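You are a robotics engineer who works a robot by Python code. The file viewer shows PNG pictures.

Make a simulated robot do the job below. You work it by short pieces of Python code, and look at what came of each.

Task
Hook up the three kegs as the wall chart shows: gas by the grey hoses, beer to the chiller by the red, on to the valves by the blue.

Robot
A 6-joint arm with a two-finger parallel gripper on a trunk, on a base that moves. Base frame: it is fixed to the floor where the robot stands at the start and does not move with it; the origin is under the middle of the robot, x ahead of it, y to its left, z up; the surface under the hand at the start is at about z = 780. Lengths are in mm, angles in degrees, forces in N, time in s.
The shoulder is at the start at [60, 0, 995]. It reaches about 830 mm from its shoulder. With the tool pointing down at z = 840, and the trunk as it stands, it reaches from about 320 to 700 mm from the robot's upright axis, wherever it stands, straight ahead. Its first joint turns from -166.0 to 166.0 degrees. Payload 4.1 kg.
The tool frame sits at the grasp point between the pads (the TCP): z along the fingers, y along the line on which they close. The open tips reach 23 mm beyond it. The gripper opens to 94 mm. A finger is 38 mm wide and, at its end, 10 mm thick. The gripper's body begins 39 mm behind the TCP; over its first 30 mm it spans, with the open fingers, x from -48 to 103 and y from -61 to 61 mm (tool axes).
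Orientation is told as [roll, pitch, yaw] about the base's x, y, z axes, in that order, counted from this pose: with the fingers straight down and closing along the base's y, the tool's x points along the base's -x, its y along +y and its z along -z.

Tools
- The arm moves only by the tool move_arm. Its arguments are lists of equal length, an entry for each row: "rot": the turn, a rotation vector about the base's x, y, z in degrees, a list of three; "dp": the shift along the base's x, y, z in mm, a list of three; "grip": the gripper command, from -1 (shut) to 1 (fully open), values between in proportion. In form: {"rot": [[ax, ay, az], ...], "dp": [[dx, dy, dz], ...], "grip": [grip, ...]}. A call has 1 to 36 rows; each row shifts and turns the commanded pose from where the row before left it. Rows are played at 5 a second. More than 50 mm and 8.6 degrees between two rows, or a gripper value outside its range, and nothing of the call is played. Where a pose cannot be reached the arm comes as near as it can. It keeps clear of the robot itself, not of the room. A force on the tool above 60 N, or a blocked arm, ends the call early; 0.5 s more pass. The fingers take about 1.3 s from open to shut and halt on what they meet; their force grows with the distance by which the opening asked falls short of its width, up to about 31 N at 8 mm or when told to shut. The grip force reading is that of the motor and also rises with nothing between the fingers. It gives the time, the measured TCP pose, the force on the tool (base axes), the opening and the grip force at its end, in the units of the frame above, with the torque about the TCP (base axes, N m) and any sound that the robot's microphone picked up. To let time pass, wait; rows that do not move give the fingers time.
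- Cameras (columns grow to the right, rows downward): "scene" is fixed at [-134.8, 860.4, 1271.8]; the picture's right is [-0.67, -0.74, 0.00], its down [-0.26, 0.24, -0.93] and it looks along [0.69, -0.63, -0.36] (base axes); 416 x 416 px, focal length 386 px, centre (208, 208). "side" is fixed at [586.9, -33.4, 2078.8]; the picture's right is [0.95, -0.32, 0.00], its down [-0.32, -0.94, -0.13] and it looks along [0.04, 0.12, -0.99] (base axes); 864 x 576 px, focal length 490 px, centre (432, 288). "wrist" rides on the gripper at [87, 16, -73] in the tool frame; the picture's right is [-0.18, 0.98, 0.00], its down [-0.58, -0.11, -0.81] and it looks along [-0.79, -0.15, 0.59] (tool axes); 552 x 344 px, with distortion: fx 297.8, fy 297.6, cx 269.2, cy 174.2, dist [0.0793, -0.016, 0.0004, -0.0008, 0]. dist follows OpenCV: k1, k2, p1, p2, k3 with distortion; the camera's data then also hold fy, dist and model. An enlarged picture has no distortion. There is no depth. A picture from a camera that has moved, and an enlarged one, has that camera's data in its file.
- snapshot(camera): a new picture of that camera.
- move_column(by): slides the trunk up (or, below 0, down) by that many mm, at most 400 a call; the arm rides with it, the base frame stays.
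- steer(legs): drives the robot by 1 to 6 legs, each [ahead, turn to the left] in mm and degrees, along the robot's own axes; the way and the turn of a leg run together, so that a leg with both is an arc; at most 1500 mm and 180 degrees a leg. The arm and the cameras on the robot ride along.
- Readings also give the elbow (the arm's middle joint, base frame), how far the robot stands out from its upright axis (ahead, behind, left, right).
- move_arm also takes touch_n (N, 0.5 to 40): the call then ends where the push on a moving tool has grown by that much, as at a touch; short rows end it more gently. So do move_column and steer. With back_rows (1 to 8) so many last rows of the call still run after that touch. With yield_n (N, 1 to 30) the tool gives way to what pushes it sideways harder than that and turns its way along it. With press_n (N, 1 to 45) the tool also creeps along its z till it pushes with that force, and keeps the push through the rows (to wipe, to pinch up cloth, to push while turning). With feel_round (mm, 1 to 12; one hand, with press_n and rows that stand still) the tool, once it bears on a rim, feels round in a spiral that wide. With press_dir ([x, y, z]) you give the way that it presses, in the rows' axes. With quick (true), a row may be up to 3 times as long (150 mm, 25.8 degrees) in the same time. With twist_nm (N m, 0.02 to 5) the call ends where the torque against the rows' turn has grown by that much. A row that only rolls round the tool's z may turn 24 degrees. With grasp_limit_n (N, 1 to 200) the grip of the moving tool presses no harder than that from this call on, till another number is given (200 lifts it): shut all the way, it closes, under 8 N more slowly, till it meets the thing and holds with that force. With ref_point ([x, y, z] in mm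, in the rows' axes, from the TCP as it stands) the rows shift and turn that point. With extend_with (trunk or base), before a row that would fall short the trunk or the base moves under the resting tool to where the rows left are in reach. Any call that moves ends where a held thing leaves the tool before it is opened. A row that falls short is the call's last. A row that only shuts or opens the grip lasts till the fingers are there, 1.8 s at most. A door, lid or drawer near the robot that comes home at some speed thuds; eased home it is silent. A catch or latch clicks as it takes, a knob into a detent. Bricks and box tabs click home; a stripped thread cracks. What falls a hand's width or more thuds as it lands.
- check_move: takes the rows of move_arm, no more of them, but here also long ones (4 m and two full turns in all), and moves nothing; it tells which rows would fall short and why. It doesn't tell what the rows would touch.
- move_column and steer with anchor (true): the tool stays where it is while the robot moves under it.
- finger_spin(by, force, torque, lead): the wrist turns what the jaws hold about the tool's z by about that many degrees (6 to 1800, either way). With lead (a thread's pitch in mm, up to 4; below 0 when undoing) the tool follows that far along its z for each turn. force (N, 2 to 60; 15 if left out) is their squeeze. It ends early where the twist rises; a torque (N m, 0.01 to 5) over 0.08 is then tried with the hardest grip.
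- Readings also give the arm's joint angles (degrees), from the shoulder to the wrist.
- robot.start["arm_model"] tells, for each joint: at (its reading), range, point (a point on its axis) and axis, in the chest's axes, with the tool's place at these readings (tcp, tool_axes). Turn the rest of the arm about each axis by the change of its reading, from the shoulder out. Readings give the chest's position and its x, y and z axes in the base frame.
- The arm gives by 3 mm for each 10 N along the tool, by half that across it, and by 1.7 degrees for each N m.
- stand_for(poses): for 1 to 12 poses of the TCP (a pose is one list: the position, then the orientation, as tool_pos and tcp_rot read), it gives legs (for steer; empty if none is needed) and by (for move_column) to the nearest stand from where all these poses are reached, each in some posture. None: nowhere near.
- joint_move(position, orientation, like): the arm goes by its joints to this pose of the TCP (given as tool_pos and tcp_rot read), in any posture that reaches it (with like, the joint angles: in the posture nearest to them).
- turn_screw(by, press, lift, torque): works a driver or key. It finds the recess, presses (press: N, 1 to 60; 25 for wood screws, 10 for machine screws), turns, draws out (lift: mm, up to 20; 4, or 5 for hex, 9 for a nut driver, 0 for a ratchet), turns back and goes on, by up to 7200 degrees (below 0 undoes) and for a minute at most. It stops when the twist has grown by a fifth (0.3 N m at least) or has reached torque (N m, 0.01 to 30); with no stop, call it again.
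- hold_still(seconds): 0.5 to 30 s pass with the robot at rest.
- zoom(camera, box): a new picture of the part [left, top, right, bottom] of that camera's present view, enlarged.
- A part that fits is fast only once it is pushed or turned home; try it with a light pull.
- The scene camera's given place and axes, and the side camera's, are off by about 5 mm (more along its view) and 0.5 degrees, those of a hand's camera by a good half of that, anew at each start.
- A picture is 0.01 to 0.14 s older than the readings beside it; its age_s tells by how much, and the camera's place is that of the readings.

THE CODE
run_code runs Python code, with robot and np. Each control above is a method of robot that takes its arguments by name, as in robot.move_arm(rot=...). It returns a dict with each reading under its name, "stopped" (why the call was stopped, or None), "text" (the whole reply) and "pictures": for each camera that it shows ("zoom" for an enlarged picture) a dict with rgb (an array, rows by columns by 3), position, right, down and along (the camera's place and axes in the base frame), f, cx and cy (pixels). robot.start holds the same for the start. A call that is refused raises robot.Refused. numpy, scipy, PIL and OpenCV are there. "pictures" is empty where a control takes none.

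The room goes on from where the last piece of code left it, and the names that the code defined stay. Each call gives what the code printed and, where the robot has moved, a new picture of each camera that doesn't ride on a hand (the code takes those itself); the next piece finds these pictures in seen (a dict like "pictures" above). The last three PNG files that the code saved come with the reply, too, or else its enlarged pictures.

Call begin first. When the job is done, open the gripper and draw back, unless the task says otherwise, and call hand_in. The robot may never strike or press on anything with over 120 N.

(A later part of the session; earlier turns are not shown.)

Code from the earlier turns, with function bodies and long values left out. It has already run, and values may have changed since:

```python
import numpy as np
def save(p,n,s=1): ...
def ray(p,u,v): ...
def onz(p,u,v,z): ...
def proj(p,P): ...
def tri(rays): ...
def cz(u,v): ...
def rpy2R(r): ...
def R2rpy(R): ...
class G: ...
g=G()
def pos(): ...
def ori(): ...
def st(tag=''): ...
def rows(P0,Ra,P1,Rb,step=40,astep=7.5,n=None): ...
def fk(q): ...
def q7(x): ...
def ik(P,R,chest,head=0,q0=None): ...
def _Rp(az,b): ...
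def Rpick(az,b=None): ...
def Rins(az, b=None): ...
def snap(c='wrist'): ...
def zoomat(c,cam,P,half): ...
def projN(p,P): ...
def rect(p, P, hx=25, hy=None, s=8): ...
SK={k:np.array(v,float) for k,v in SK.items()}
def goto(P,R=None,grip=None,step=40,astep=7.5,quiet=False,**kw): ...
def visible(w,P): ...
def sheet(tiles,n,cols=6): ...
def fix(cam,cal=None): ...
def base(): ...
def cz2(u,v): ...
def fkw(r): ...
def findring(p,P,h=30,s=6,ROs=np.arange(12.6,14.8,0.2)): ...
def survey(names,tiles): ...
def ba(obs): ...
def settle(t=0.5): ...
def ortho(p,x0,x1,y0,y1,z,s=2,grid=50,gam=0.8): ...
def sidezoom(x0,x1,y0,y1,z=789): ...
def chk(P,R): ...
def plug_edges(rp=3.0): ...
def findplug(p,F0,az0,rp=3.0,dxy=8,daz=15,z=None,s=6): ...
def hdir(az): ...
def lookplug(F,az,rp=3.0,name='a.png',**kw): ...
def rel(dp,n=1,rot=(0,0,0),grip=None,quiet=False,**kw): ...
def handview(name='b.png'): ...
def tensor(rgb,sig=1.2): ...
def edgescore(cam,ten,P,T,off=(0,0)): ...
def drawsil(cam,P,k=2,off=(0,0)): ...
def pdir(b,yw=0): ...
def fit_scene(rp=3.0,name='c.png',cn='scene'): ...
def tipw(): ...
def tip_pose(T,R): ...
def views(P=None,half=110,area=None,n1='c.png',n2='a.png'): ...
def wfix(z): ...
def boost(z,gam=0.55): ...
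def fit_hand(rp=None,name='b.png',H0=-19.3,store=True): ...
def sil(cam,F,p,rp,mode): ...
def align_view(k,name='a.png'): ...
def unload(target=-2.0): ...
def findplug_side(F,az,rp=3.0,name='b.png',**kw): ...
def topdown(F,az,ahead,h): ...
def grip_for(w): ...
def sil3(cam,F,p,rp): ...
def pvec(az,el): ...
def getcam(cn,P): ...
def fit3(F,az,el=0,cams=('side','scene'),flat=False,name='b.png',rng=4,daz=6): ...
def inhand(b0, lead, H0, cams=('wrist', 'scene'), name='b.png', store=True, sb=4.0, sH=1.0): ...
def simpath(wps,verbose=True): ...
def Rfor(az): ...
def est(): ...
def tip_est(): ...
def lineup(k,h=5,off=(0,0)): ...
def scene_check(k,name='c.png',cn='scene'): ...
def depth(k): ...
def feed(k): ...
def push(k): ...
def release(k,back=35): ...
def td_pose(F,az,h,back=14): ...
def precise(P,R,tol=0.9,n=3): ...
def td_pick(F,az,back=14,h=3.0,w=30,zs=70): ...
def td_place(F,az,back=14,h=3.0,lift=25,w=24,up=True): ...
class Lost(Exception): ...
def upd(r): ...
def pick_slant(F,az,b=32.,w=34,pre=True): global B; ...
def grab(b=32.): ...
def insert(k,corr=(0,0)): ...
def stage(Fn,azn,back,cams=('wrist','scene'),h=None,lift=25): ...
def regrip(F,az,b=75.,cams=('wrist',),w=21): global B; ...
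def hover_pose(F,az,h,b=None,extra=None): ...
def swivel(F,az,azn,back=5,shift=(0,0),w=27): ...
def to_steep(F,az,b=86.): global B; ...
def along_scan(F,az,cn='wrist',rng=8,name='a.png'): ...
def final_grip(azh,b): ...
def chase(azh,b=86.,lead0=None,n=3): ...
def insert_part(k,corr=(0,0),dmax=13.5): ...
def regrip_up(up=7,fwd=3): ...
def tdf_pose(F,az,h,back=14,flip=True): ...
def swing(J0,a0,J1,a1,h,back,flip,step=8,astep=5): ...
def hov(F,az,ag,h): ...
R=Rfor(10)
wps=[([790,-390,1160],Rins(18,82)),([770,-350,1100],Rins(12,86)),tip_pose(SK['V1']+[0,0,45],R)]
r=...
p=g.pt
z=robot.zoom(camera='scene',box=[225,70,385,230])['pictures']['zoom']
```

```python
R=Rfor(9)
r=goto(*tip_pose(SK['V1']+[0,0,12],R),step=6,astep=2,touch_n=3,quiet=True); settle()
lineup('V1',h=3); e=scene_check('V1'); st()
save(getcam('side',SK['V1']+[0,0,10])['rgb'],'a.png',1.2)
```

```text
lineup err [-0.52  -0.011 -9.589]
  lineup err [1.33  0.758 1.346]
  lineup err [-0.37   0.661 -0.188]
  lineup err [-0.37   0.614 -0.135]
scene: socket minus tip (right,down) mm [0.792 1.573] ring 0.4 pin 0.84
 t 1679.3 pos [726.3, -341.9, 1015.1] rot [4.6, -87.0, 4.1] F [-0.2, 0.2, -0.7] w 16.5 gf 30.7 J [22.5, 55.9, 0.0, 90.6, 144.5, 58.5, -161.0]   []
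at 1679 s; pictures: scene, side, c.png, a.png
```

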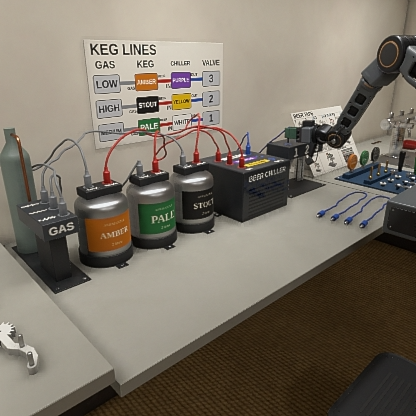

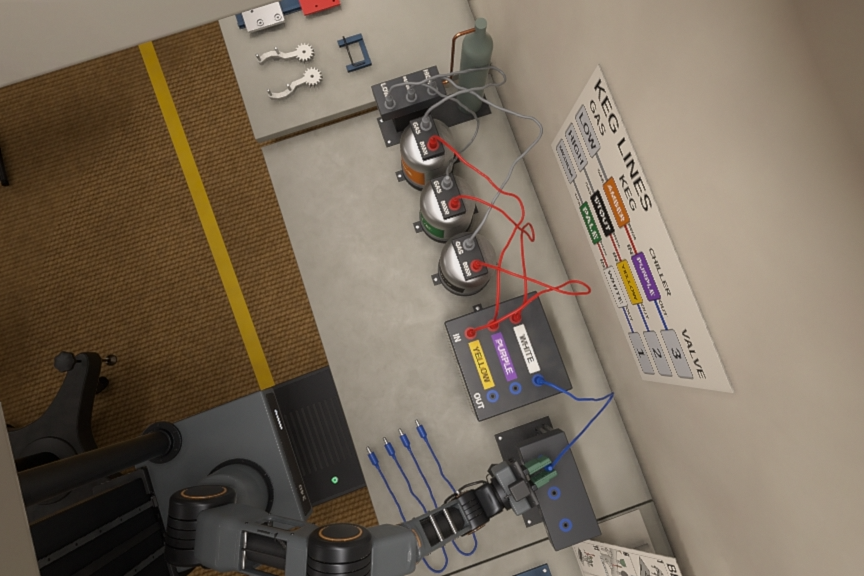

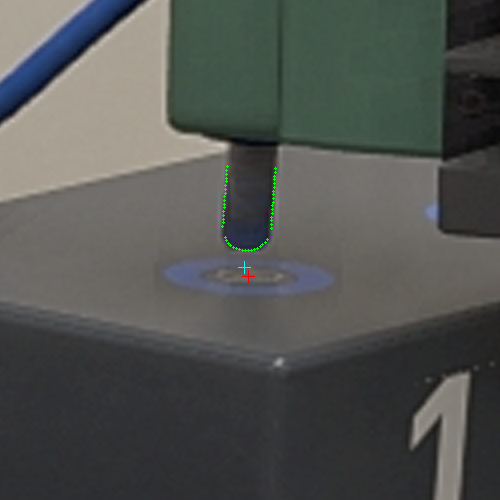

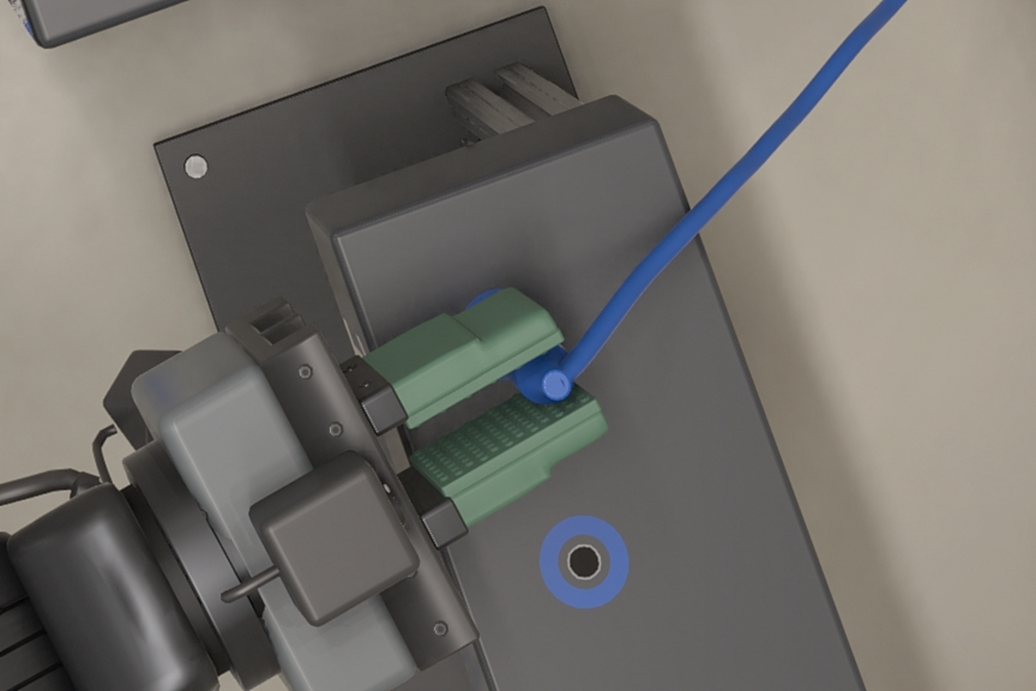

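```python
ok=insert('V1',(-0.9,0.2))
save(getcam('scene',SK['V1']+[0,0,10])['rgb'],'a.png',1.5)
if ok: release('V1')
save(getcam('scene',SK['V1']+[0,0,10])['rgb'],'b.png',1.5)
```

```text
entry 2.9 [-0.5, -0.2, 0.0]
   d 6.1 [-0.5, -1.3, -0.1];   d 6.3 [0.6, -3.1, 1.9];   d 8.1 [-0.5, -0.3, 3.0];   d 10.0 [-0.1, -1.2, 3.0];   d 12.7 [-0.2, -0.8, 3.1];   d 13.1 [-1.4, -1.2, 3.3];   d 14.0 [-0.7, -1.5, 6.5];   d 14.2 [-0.8, -1.7, 8.7];   d 15.8 [-0.3, -0.3, 11.3];   d 15.8 [-3.0, 0.2, 13.8];  !! heard: snap
   d 19.0 [-1.6, 0.8, 9.9];   d 19.8 [-0.5, -0.9, 10.8];   d 20.1 [-0.9, -0.9, 14.2];
snap True depth 20.1
pull [0.1, 1.0, -6.4] tip [ 740.777 -340.733  951.773]
depth under pull 19.3
released t 1705.2 pos [678.1, -350.6, 1010.9] rot [4.1, -86.8, 4.8] F [-0.1, 0.1, -0.2] w 31.5 gf 0.1 J [25.6, 51.8, 0.0, 101.2, 143.2, 64.5, -163.9]   []
at 1705 s; pictures: scene, side, a.png, b.png
```

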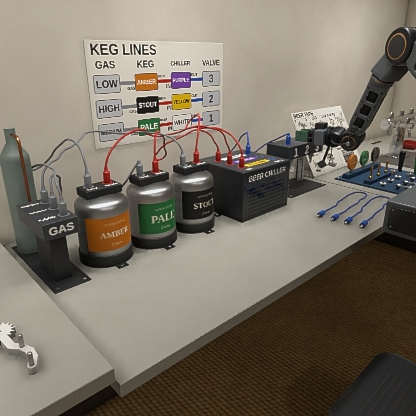

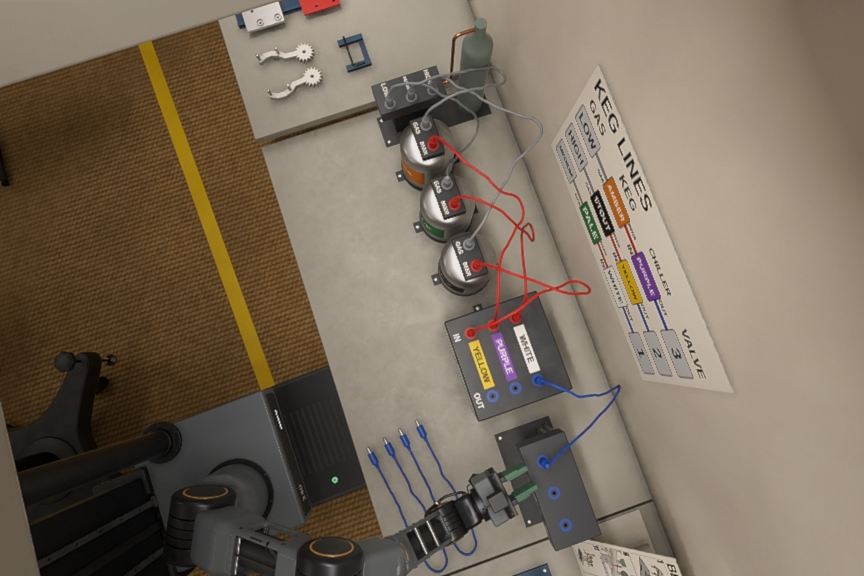

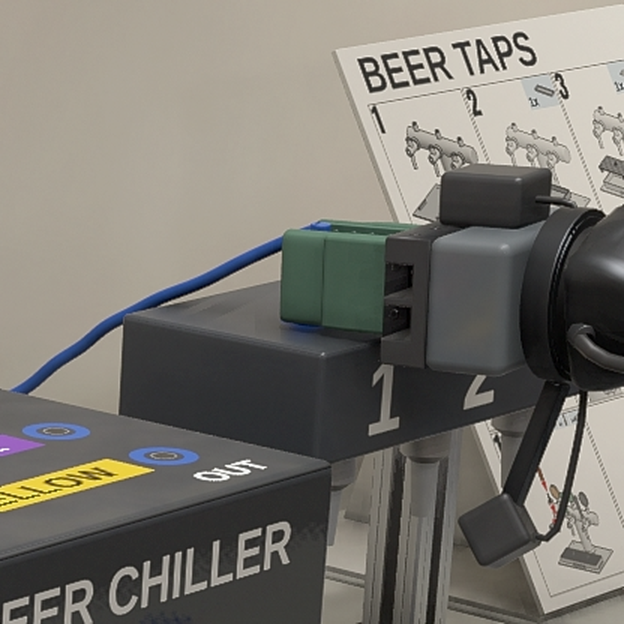

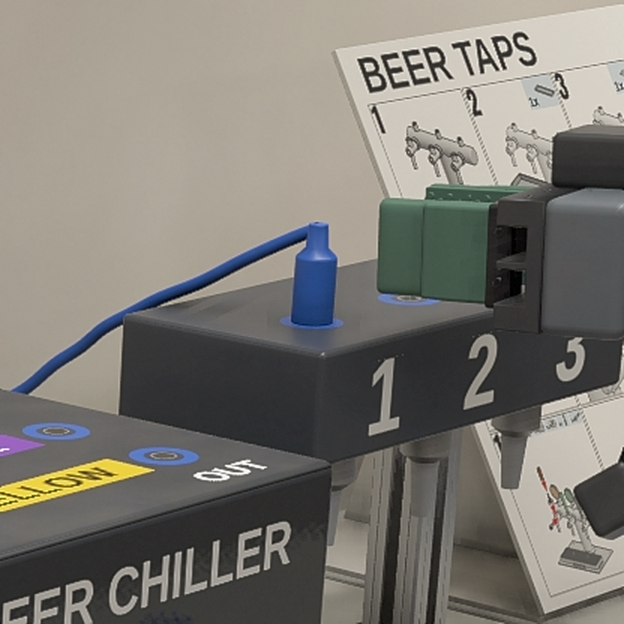

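```python
wps=[([620,-360,1060],Rins(12,86)),([570,-340,1150],Rins(18,62)),([520,-300,1150],Rins(10,25)),([470,-60,1100],Rins(-40,3))]
print(simpath(wps))
for w in wps: goto(*w,step=25,astep=4,quiet=True)
settle()
F,az,_=fit3([497,-206,789],97,cams=('side',),flat=True,rng=4,daz=5)
B=32.
wps=[([490,-180,1020],Rpick(az+10,75)),([495,-230,950],Rpick(az,45)),hover_pose(F,az,80,32),hover_pose(F,az,0,32)]
print(simpath(wps))
for w in wps[:3]: r=goto(*w,step=25,astep=6,quiet=True,grip=grip_for(32))
F,az=pick_slant(F,az,w=32)
save(snap(),'b.png',1.5)
```

```text
wp [ 620. -360. 1060.] q [  31.634   39.897    0.     113.365  133.551   66.629 -160.939] maxstep 6 err 0.0 min|j6| 66
  wp [ 570. -340. 1150.] q [  32.465   14.359    0.     118.159   94.162   41.652 -123.66 ] maxstep 18 err 0.0 min|j6| 42
  wp [ 520. -300. 1150.] q [ 20.579   5.632   0.    114.412  18.755  39.232 -41.203] maxstep 19 err 0.0 min|j6| 32
  wp [ 470.  -60. 1100.] q [-18.475  11.924   0.    112.745  -3.233  53.874  62.147] maxstep 18 err 0.0 min|j6| 39
True
fit3 [ 496.505 -205.387  789.   ] az 98.3 el 0.0 score 0.76
  wp [ 490. -180. 1020.] q [  6.185  23.743   0.    113.071  18.012  50.501  54.87 ] maxstep 7 err 0.0 min|j6| 50
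  wp [ 495. -230.  950.] q [ 22.76   43.902   0.    103.769  42.598  65.626  30.783] maxstep 8 err 0.0 min|j6| 53
  wp [ 501.116 -236.824  888.301] q [25.896 60.004  0.    92.848 47.904 74.677 23.523] maxstep 8 err 0.0 min|j6| 70
  wp [ 501.116 -236.824  808.301] q [25.897 72.901  0.    84.014 48.813 71.977 20.353] maxstep 7 err 0.0 min|j6| 72
True
fit3 [ 495.032 -205.263  789.   ] az 98.6 el 0.0 score 0.77
fit3 [ 494.973 -205.789  789.   ] az 98.6 el 0.0 score 0.76
rel t 1728.3 pos [499.7, -234.7, 808.3] rot [0.0, 58.0, -81.5] F [0.4, 0.2, 0.5] w 31.5 gf 0.0 J [25.4, 72.7, 0.0, 84.6, 49.1, 71.8, 20.1] STOP stopped in row 16: the force on the tool changed by as much as was asked; the commanded pose now lies on the row's line, as far along as the tool got []
down t 1728.8 pos [499.7, -234.7, 808.3] rot [0.1, 58.0, -81.5] F [0.0, 0.1, 0.4] w 31.5 gf 0.0 J [25.4, 72.7, 0.0, 84.6, 49.1, 71.8, 20.1]   []
at 1729 s; pictures: scene, side, a.png, b.png
```

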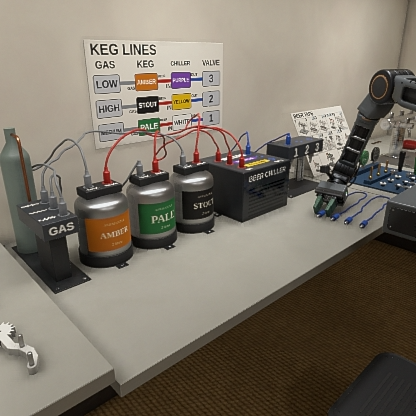

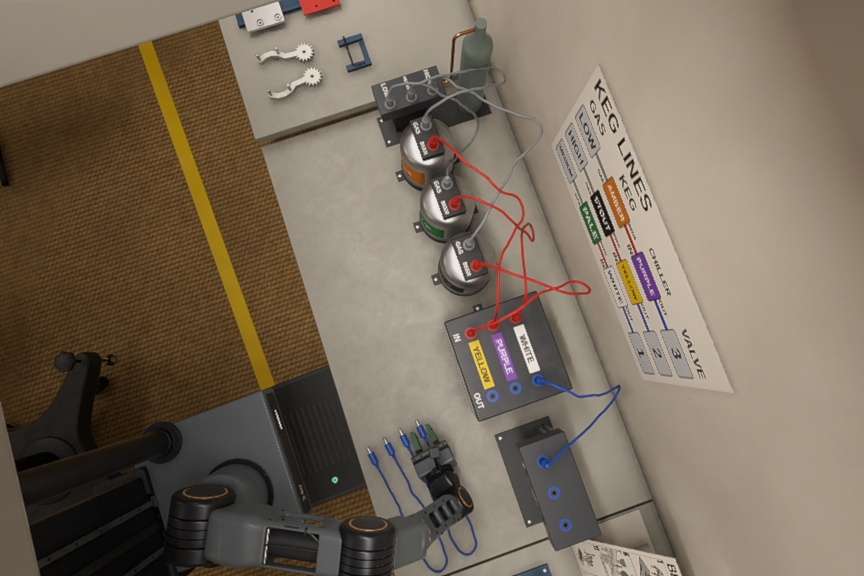

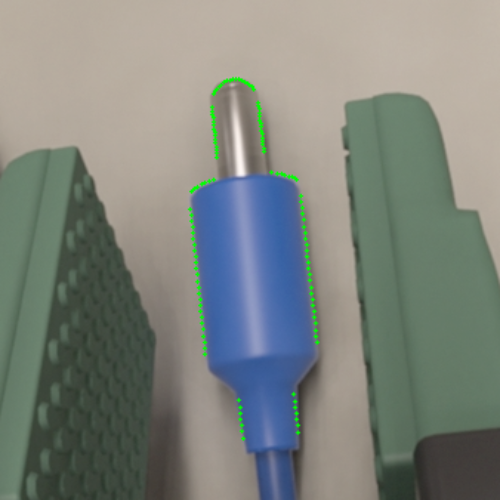

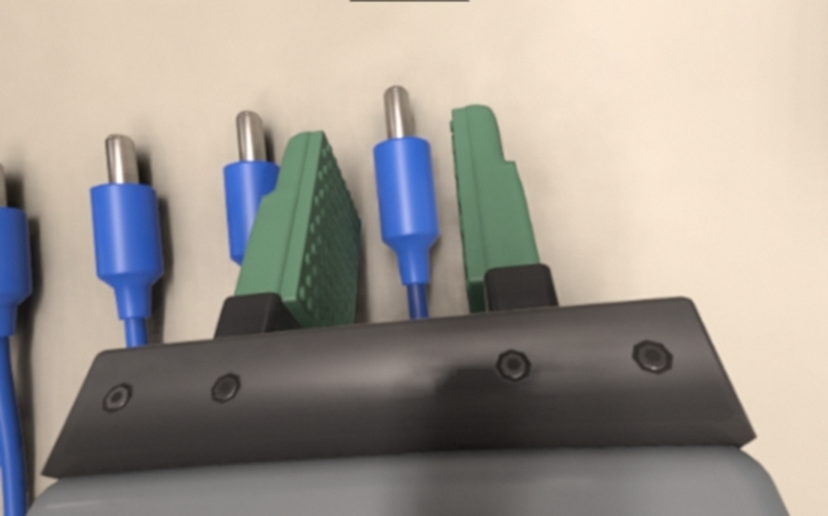

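```python
def fix_lead(F,az,want=32.8):
    for i in range(2):
        Pe,Re=est(); F,az,_=fit3(F,az,0,cams=('wrist',),flat=True,rng=2,daz=3,name=None)
        al=(F-Pe)@hdir(az)-want; print('lead err',round(al,1))
        if abs(al)<0.9: break
        rel(al*hdir(az),n=2,quiet=True); settle(0.6)
    return F,az
F,az=fix_lead(F,az)
grab(); st()
x=inhand(32,32.5,-19.3)
p=g.pt; print('margin',g.Ft@p-(19*p[0]+23*p[2]))
wps=[([560,-230,930],Rpick(96,32)),([575,-170,1060],Rpick(100,45)),([570,-130,1120],Rpick(115,85))]
for w in wps: goto(*w,step=12,astep=4,quiet=True)
settle(); st()
z=robot.zoom(camera='scene',box=[235,80,395,240])['pictures']['zoom']; save(z['rgb'],'c.png',2)
```

```text
fit3 [ 495.616 -206.626  789.   ] az 98.6 el 0.0 score 0.75
lead err -2.8
fit3 [ 495.994 -206.728  789.   ] az 98.7 el 0.0 score 0.76
lead err -0.0
closed t 1732.0 pos [500.5, -237.9, 807.8] rot [-0.1, 58.1, -81.5] F [0.5, -0.3, -0.3] w 16.2 gf 31.1 J [25.7, 72.8, 0.0, 84.3, 48.8, 72.0, 20.2]   []
 t 1734.8 pos [498.7, -238.5, 840.7] rot [-0.1, 58.1, -81.5] F [0.4, 0.7, -0.6] w 16.3 gf 30.7 J [25.9, 67.6, 0.0, 88.5, 48.4, 72.8, 20.9]   []
inhand [32.42, 0.18, -19.26, 33.47, -0.99, 2.62, 0.07] 0.67 tip_t [11.323 -0.449 52.708]
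margin 2.251251006420059
 t 1743.9 pos [571.0, -129.2, 1122.4] rot [0.3, 5.1, -64.8] F [-0.2, -0.3, -0.4] w 16.3 gf 30.7 J [-4.2, 25.9, 0.0, 88.8, 5.3, 66.9, 68.6]   []
at 1744 s; pictures: scene, side, b.png, c.png
```

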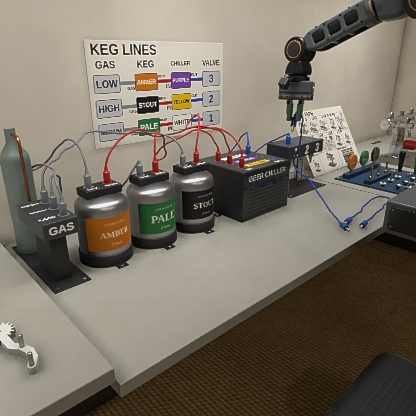

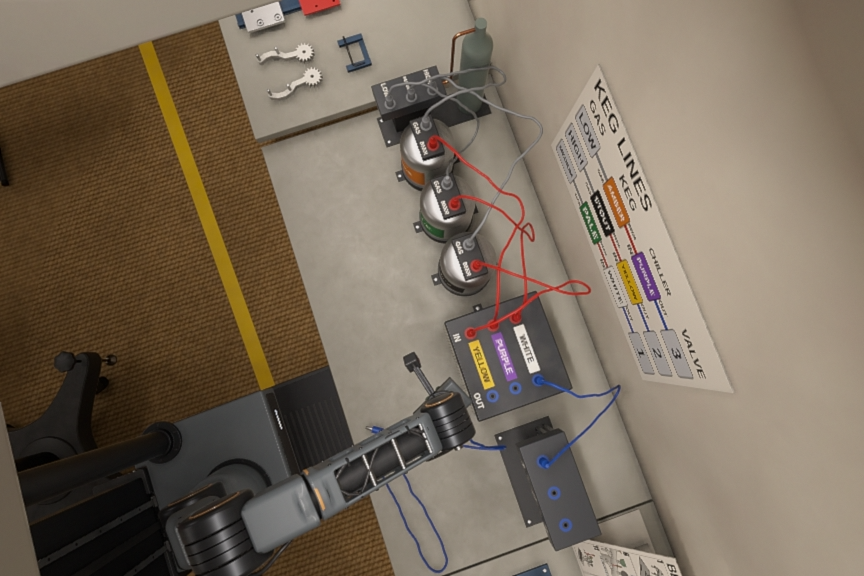

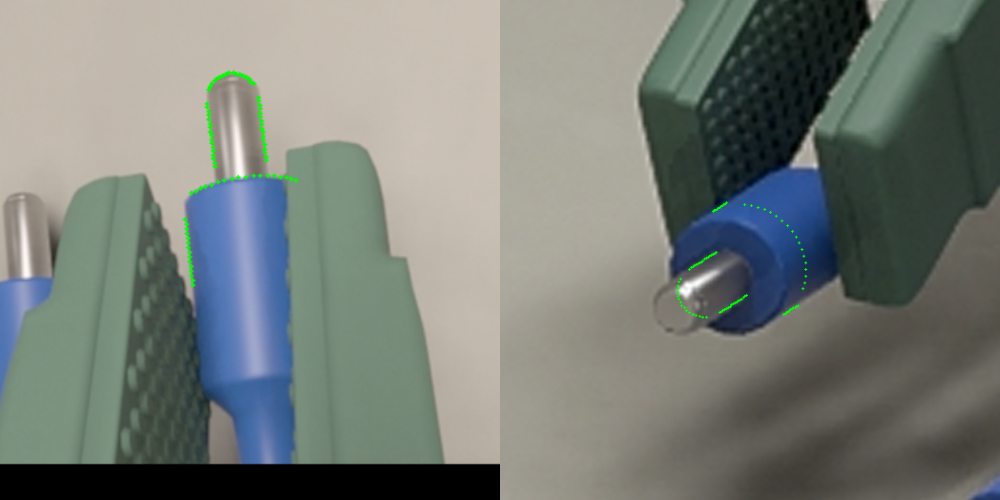

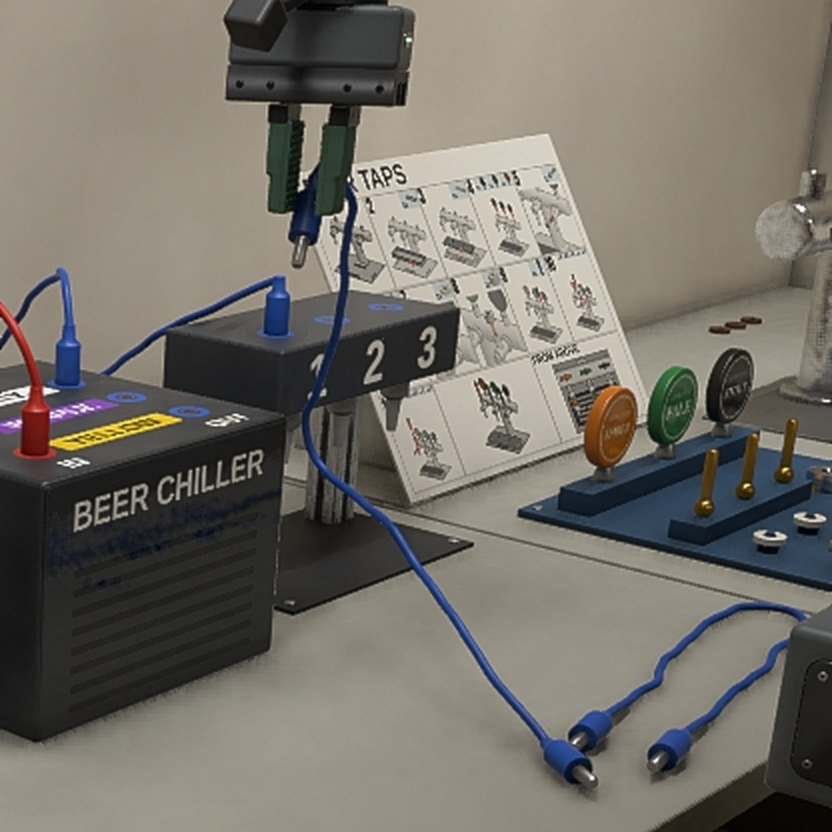

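```python
wps=[([620,-150,1130],Rins(-45,25)),tip_pose(SK['Po']+[-50,0,100],Rfor(-5))]
print(simpath(wps))
for w in wps: goto(*w,step=10,astep=3,quiet=True)
settle(); st()
x=inhand(34,32.4,-19.3,sH=1.5)
p=g.pt; print('margin',g.Ft@p-(19*p[0]+23*p[2]))
z=robot.zoom(camera='scene',box=[215,80,375,240])['pictures']['zoom']; save(z['rgb'],'c.png',2)
```

```text
wp [ 620. -150. 1130.] q [ -9.56   25.62    0.     90.286 -26.277  52.649  70.386] maxstep 9 err 0.0 min|j6| 53
  wp [ 671.512 -174.711 1100.211] q [-1.058 28.359  0.    93.842 -8.418 24.697 14.763] maxstep 16 err 0.0 min|j6| 25
True
 t 1750.7 pos [670.4, -177.3, 1100.4] rot [0.8, -33.3, -5.6] F [-0.8, -0.3, -0.1] w 16.0 gf 31.1 J [-1.1, 28.4, 0.0, 94.0, -8.6, 24.8, 14.8]   []
inhand [31.82, 0.05, -19.77, 34.28, -0.48, -0.67, 0.26] 0.74 tip_t [11.782 -0.253 52.512]
margin 2.020106102895145
at 1751 s; pictures: scene, side, b.png, c.png
```

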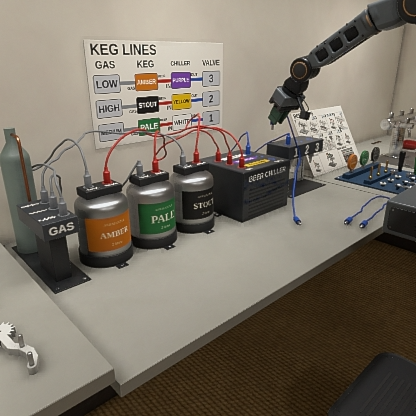

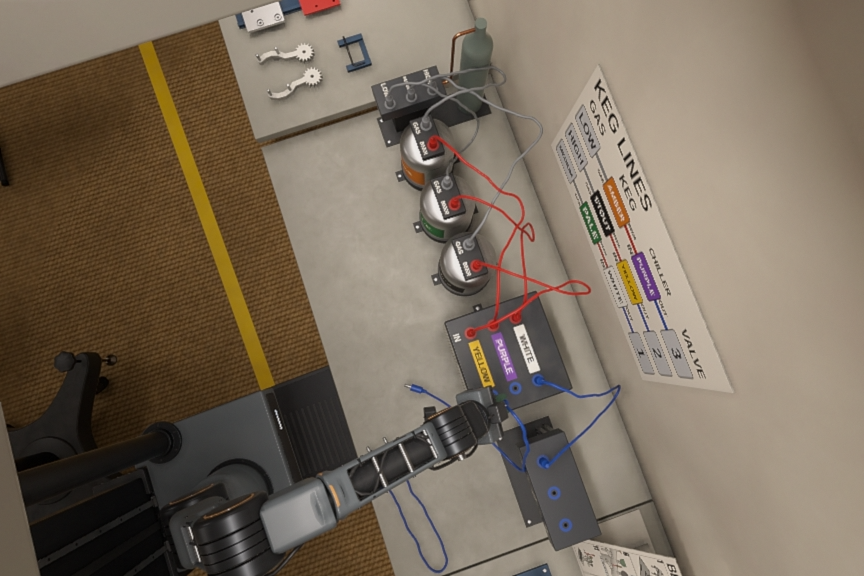

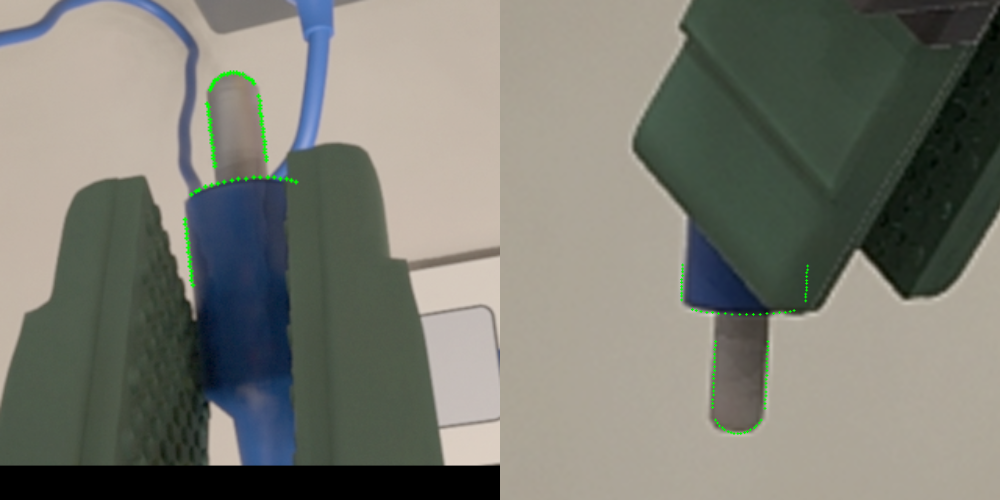

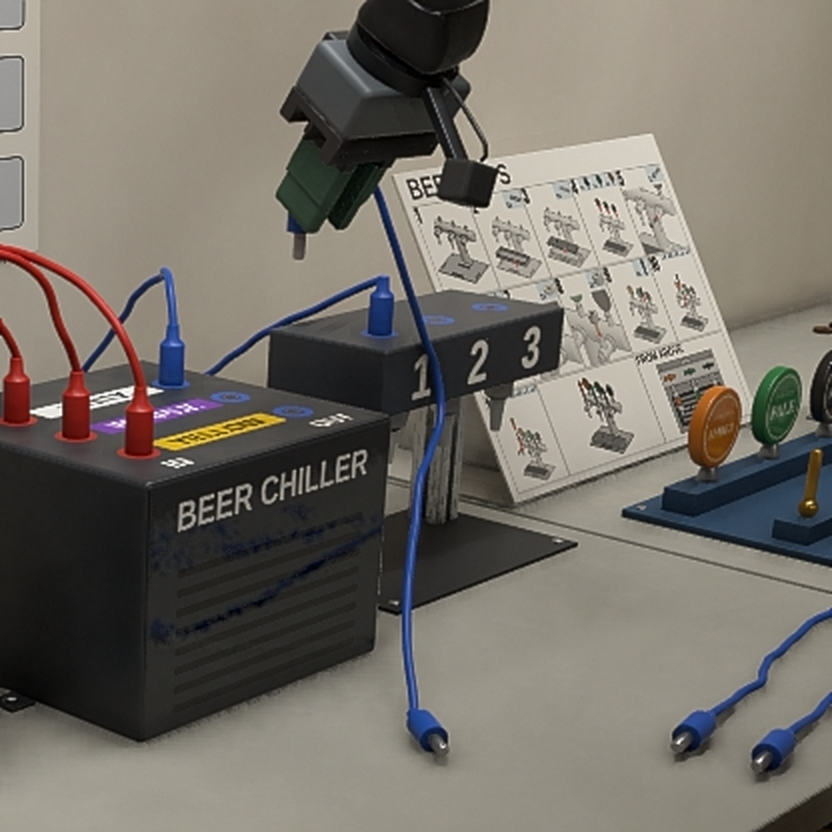

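```python
R=Rfor(-17)
print(simpath([tip_pose(SK['Po']+[0,0,40],R),tip_pose(SK['Po']+[0,0,-19],R)]))
goto(*tip_pose(SK['Po']+[-8,0,45],R),step=8,astep=2,quiet=True)
r=goto(*tip_pose(SK['Po']+[0,0,12],R),step=8,astep=2,touch_n=3,quiet=True); settle()
x=inhand(34.3,31.8,-19.7,sH=1.0,name=None)
lineup('Po',h=3); align_view('Po'); e=scene_check('Po'); st()
```

```text
wp [ 722.074 -170.356 1040.026] q [ -3.586  42.764   0.     81.075 -27.824  26.496  44.315] maxstep 16 err 0.0 min|j6| 25
  wp [ 722.074 -170.356  981.026] q [ -3.585  48.714   0.     81.672 -35.684  20.915  52.886] maxstep 5 err 0.0 min|j6| 21
True
inhand [31.72, 0.15, -19.84, 34.17, -0.65, -1.12, 0.38] 0.74 tip_t [11.728 -0.266 52.547]
  lineup err [  0.887   0.411 -11.406]
  lineup err [-0.385 -0.939  0.079]
  lineup err [0.252 0.656 1.002]
  lineup err [-1.463  0.642 -0.109]
ring [ 742.118 -175.787  950.   ] 0.71 13.6 by size [ 738.035 -173.937  952.16 ] known [ 741.1 -176.   950. ] tip [ 741.212 -175.489  953.611]
scene: socket minus tip (right,down) mm [ 0.518 -0.578] ring 0.47 pin 0.85
 t 1759.6 pos [722.4, -169.7, 1003.6] rot [0.7, -34.3, -17.6] F [0.9, -0.3, -1.6] w 16.0 gf 31.4 J [-3.8, 46.6, 0.0, 81.5, -32.8, 22.9, 50.0]   []
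at 1760 s; pictures: scene, side, a.png, c.png
```

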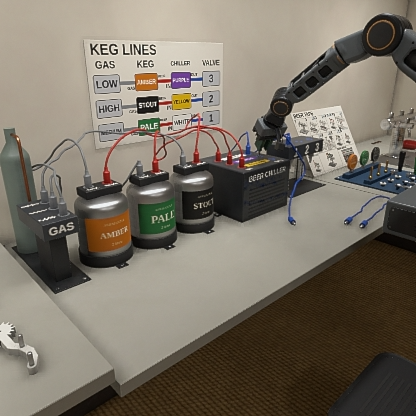

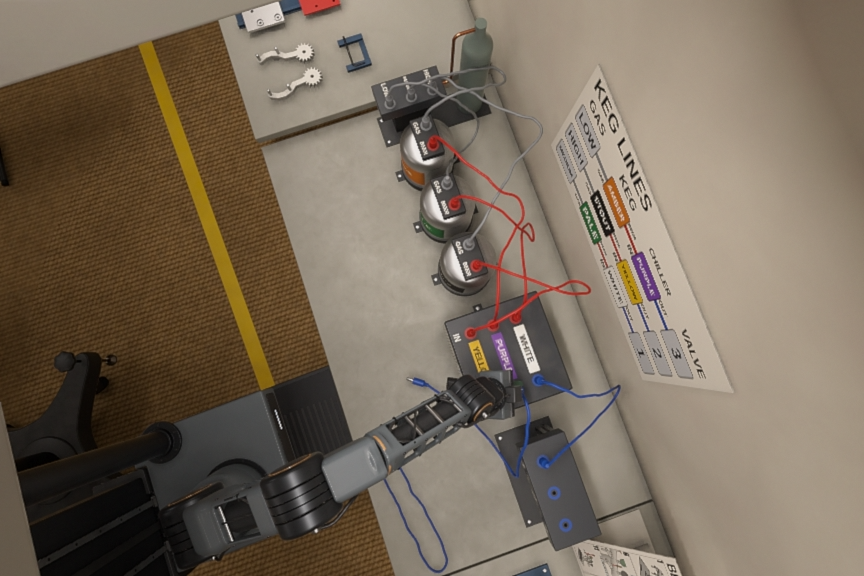

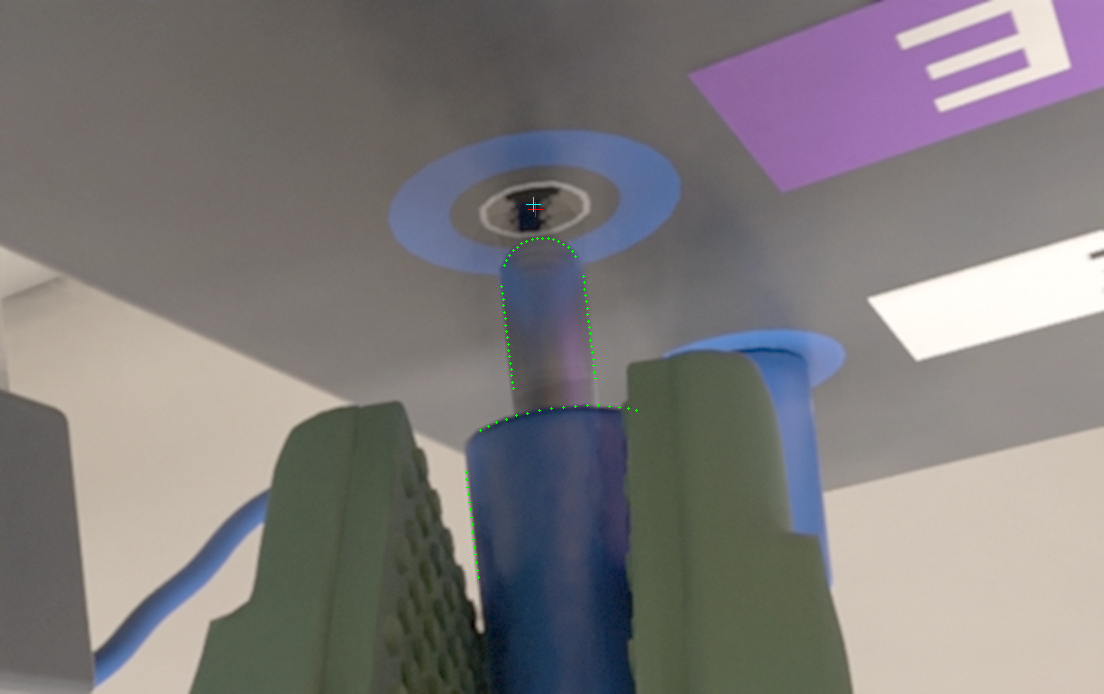

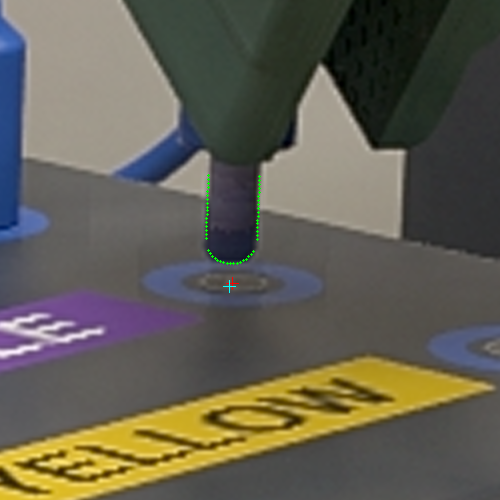

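```python
ok=insert('Po',(-0.7,0.1))
save(boost(zoomat('wrist',snap(),SK['Po']+[0,0,8],70))['rgb'],'b.png',1.2)
```

```text
entry 3.0 [0.0, -0.7, 0.4]
   d 4.7 [-0.4, 0.1, 0.5];   d 6.3 [0.0, -0.7, 1.9];   d 6.5 [-0.7, 1.3, 3.6];   d 9.6 [-0.2, 0.6, 2.5];   d 12.0 [1.0, 1.7, 1.8];   d 12.1 [0.2, 0.6, 5.3];   d 13.7 [-1.9, 0.8, 8.2];   d 13.7 [-0.7, -0.3, 9.0];   d 13.7 [-0.8, -0.8, 10.8];   d 14.5 [-1.1, -0.9, 13.7];  !! heard: snap
   d 17.3 [0.7, 0.9, 10.4];   d 18.0 [1.0, 0.3, 9.3];   d 18.0 [0.7, 0.4, 10.5];   d 17.8 [-0.1, 0.3, 14.4];
snap True depth 17.8
at 1779 s; pictures: scene, side, b.png
```

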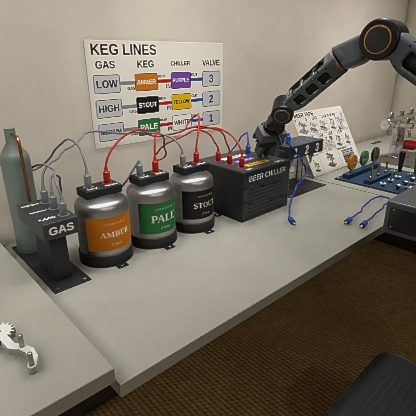

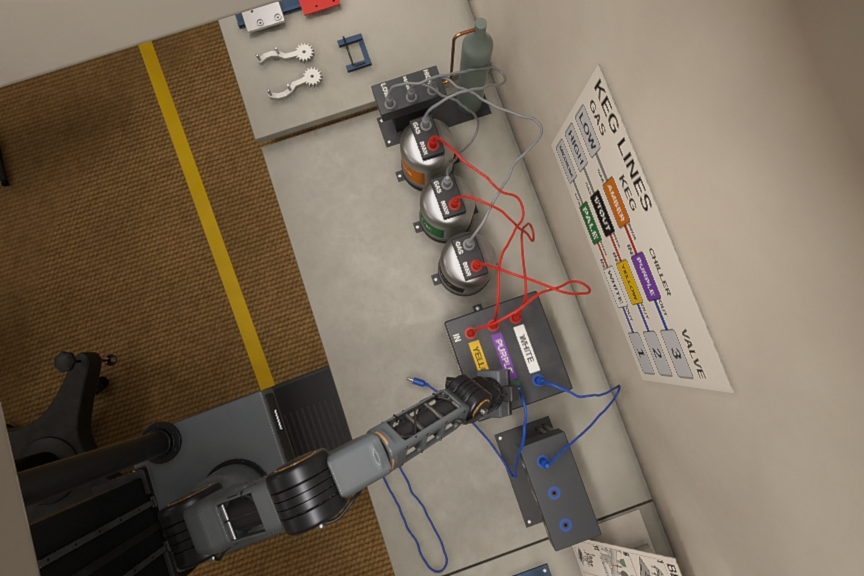

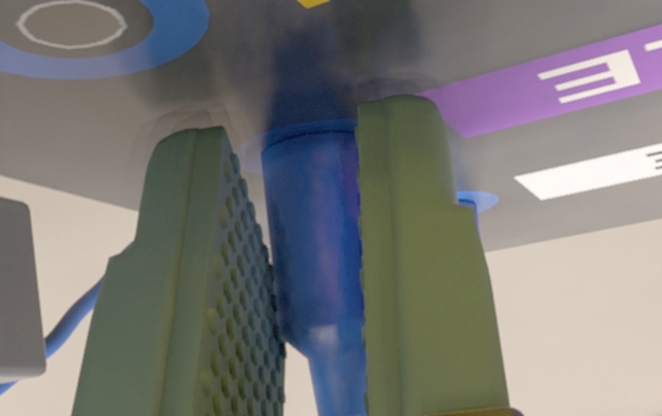

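```python
release('Po')
wps=[([610,-140,1080],Rins(-20,25)),([500,60,1120],Rins(-30,3))]
for w in wps: goto(*w,step=20,astep=5,quiet=True)
settle(); st()
im=ortho(sidezoom(330,820,-480,0),330,820,-480,0,789,2.0,50); save(im,'a.png')
z=robot.zoom(camera='scene',box=[235,100,385,250])['pictures']['zoom']; save(z['rgb'],'b.png',2)
```

```text
pull [4.5, 1.2, -2.3] tip [ 739.883 -175.588  931.912]
depth under pull 17.8
released t 1787.9 pos [675.9, -156.6, 1000.8] rot [0.7, -34.4, -17.5] F [0.0, 0.8, -0.5] w 32.0 gf 0.0 J [-5.9, 40.1, 0.0, 94.2, -44.5, 19.0, 64.0]   []
 t 1793.1 pos [502.2, 57.9, 1120.6] rot [0.2, -2.6, -29.8] F [-0.7, -0.7, -0.2] w 32.0 gf 0.1 J [-30.6, 23.7, 0.0, 92.2, -2.5, 62.8, 63.1]   []
at 1793 s; pictures: scene, side, a.png, b.png
```

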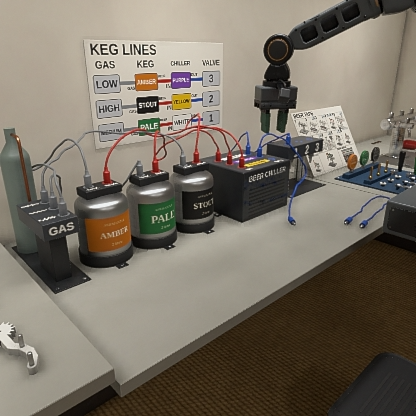

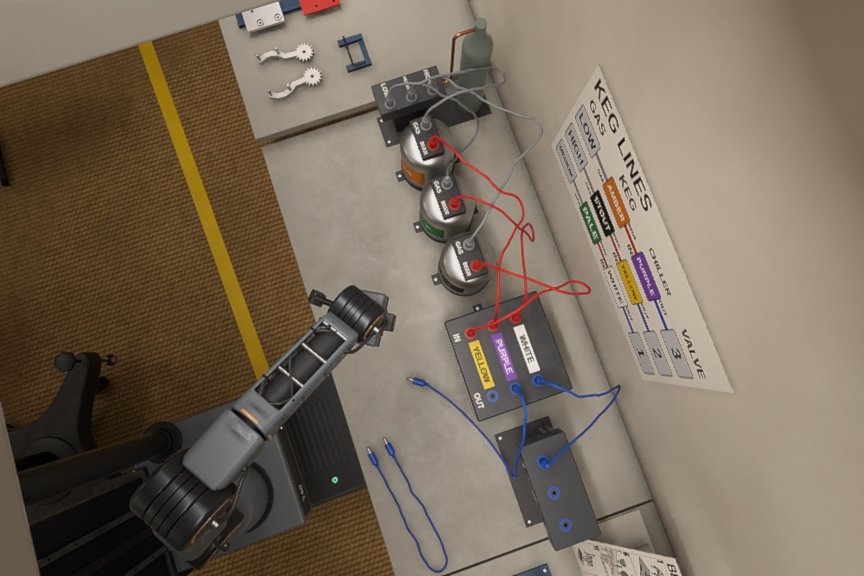

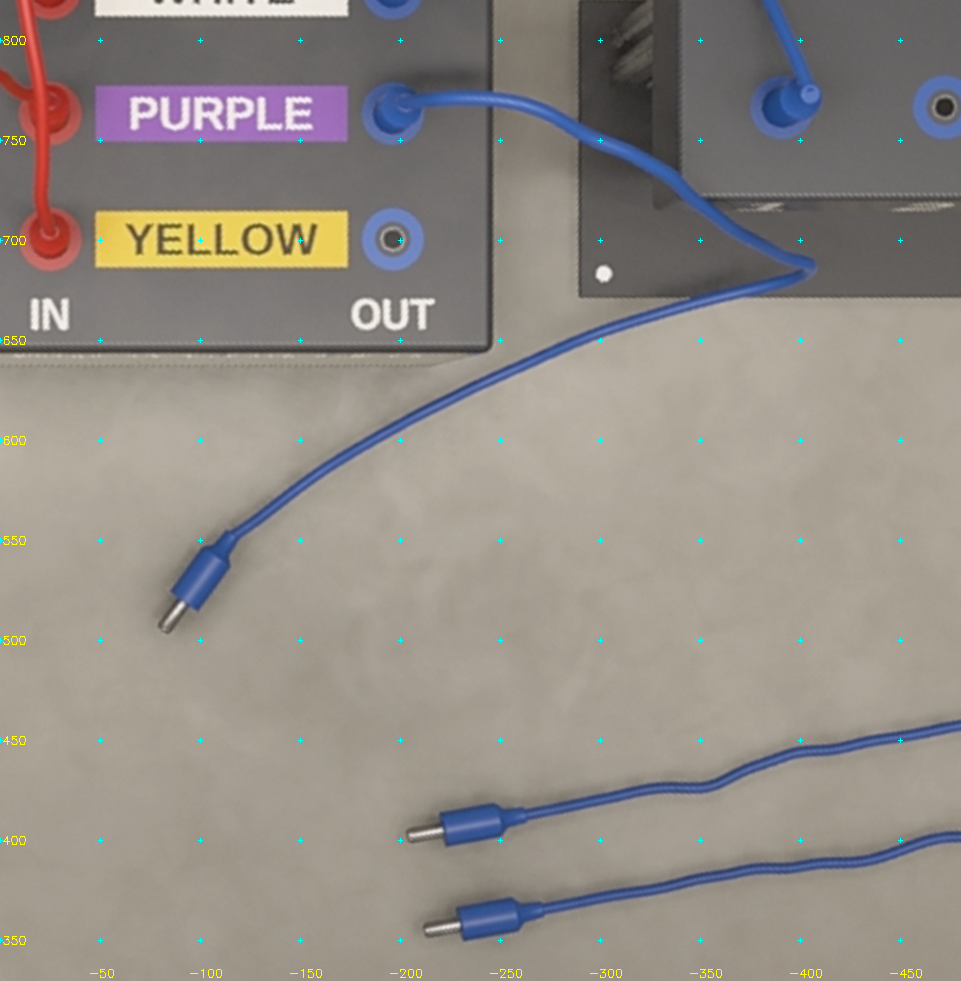

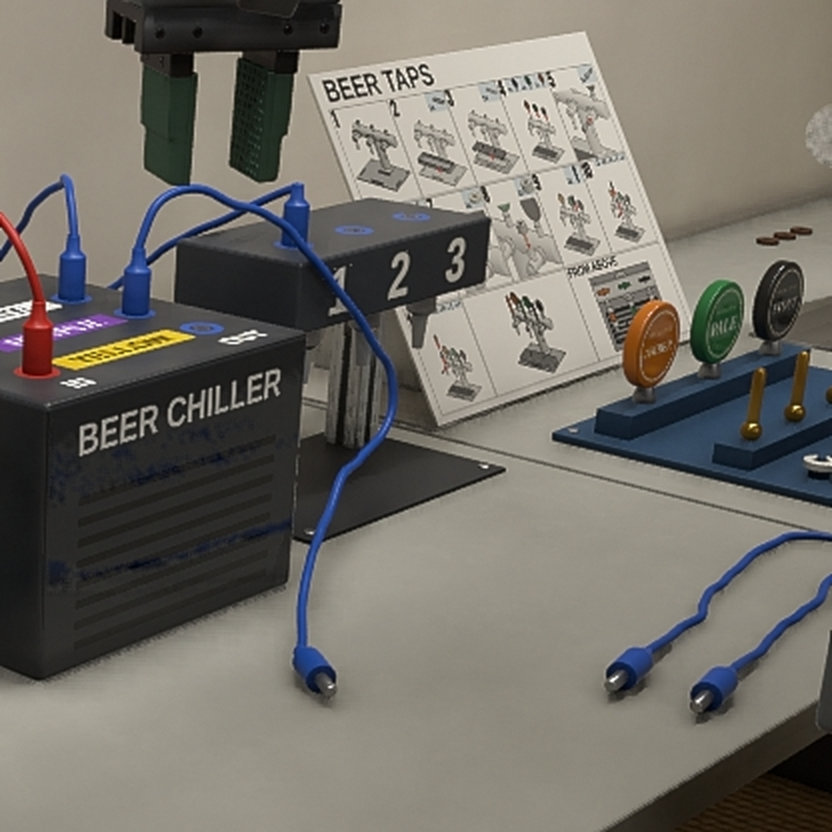

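```python
F,az,_=fit3([519,-92,789],146,cams=('side',),flat=True,rng=4,daz=5)
def steep_pick(F,az,w=30):
    global B; B=86.
    goto(*hover_pose(F,az,150,86),step=25,quiet=True,grip=grip_for(w))
    r=goto(*hover_pose(F,az,26,86),step=10,quiet=True,touch_n=2.5); assert not r['stopped']; settle(0.6)
    F2,az2,_=fit3(F,az,0,cams=('wrist',),flat=True,rng=3,daz=4,name='b.png')
    if np.linalg.norm(F2-F)<5: F,az=F2,az2
    P,R=hover_pose(F,az,20,86); precise(P,R,1.0,2)
    rel([0,0,-17],n=8,touch_n=2.5,quiet=True); settle(0.6)
    rel([0,0,0],grip=grip_for(22),quiet=True); settle(0.8)
    ok=chase(az); st()
    if ok: final_grip(az,86.); st()
    g.pt=pdir(86); g.Ft=23.8*pdir(86)-15.3*np.array([np.cos(np.radians(86)),0,-np.sin(np.radians(86))])
    return ok,az
print(simpath([hover_pose(F,az,150,86),hover_pose(F,az,0,86)]))
ok,az=steep_pick(F,az)
```

```text
fit3 [519.038 -91.381 789.   ] az 143.9 el 0.0 score 0.76
  wp [ 538.068 -105.268  954.269] q [ -8.177  38.033   0.    101.589   4.199  43.217  42.964] maxstep 5 err 0.0 min|j6| 43
  wp [ 538.068 -105.268  804.269] q [-8.176 59.404  0.    94.729  5.98  28.762 40.778] maxstep 8 err 0.0 min|j6| 29
True
fit3 [521.164 -94.05  789.   ] az 143.9 el 0.0 score 0.64
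fit3 [522.285 -94.39  789.   ] az 143.8 el 0.0 score 0.66
along scan 5.0 0.62
chase 3.7
fit3 [517.741 -91.352 789.   ] az 144.2 el 0.0 score 0.69
along scan -0.0 0.59
chase 0.0
 t 1809.7 pos [536.1, -104.9, 807.3] rot [0.1, 3.9, -36.2] F [-0.2, -0.3, 0.8] w 22.2 gf 0.0 J [-8.3, 58.6, 0.0, 95.9, 5.9, 28.3, 40.9]   []
rel t 1812.6 pos [536.2, -105.6, 805.1] rot [0.1, 3.9, -36.2] F [-0.1, 0.4, 1.1] w 22.1 gf 0.1 J [-8.3, 59.1, 0.0, 95.5, 5.9, 28.2, 40.9] STOP stopped in row 6: the force on the tool changed by as much as was asked; the commanded pose now lies on the row's line, as far along as the tool got []
fit3 [517.25  -91.464 789.   ] az 144.5 el 0.0 score 0.7
along scan 0.0 0.6
along 0.6 z 804.2
closed t 1814.4 pos [536.2, -105.4, 805.1] rot [0.1, 3.9, -36.2] F [0.5, -0.4, 0.2] w 16.7 gf 31.6 J [-8.3, 59.1, 0.0, 95.4, 5.9, 28.2, 40.9]   []
w 16.7
 t 1820.0 pos [536.6, -105.6, 840.2] rot [0.1, 3.9, -36.2] F [-0.6, 0.0, -0.4] w 16.7 gf 30.9 J [-8.4, 53.6, 0.0, 98.3, 5.4, 30.9, 41.5]   []
at 1820 s; pictures: scene, side, b.png, a.png, c.png
```

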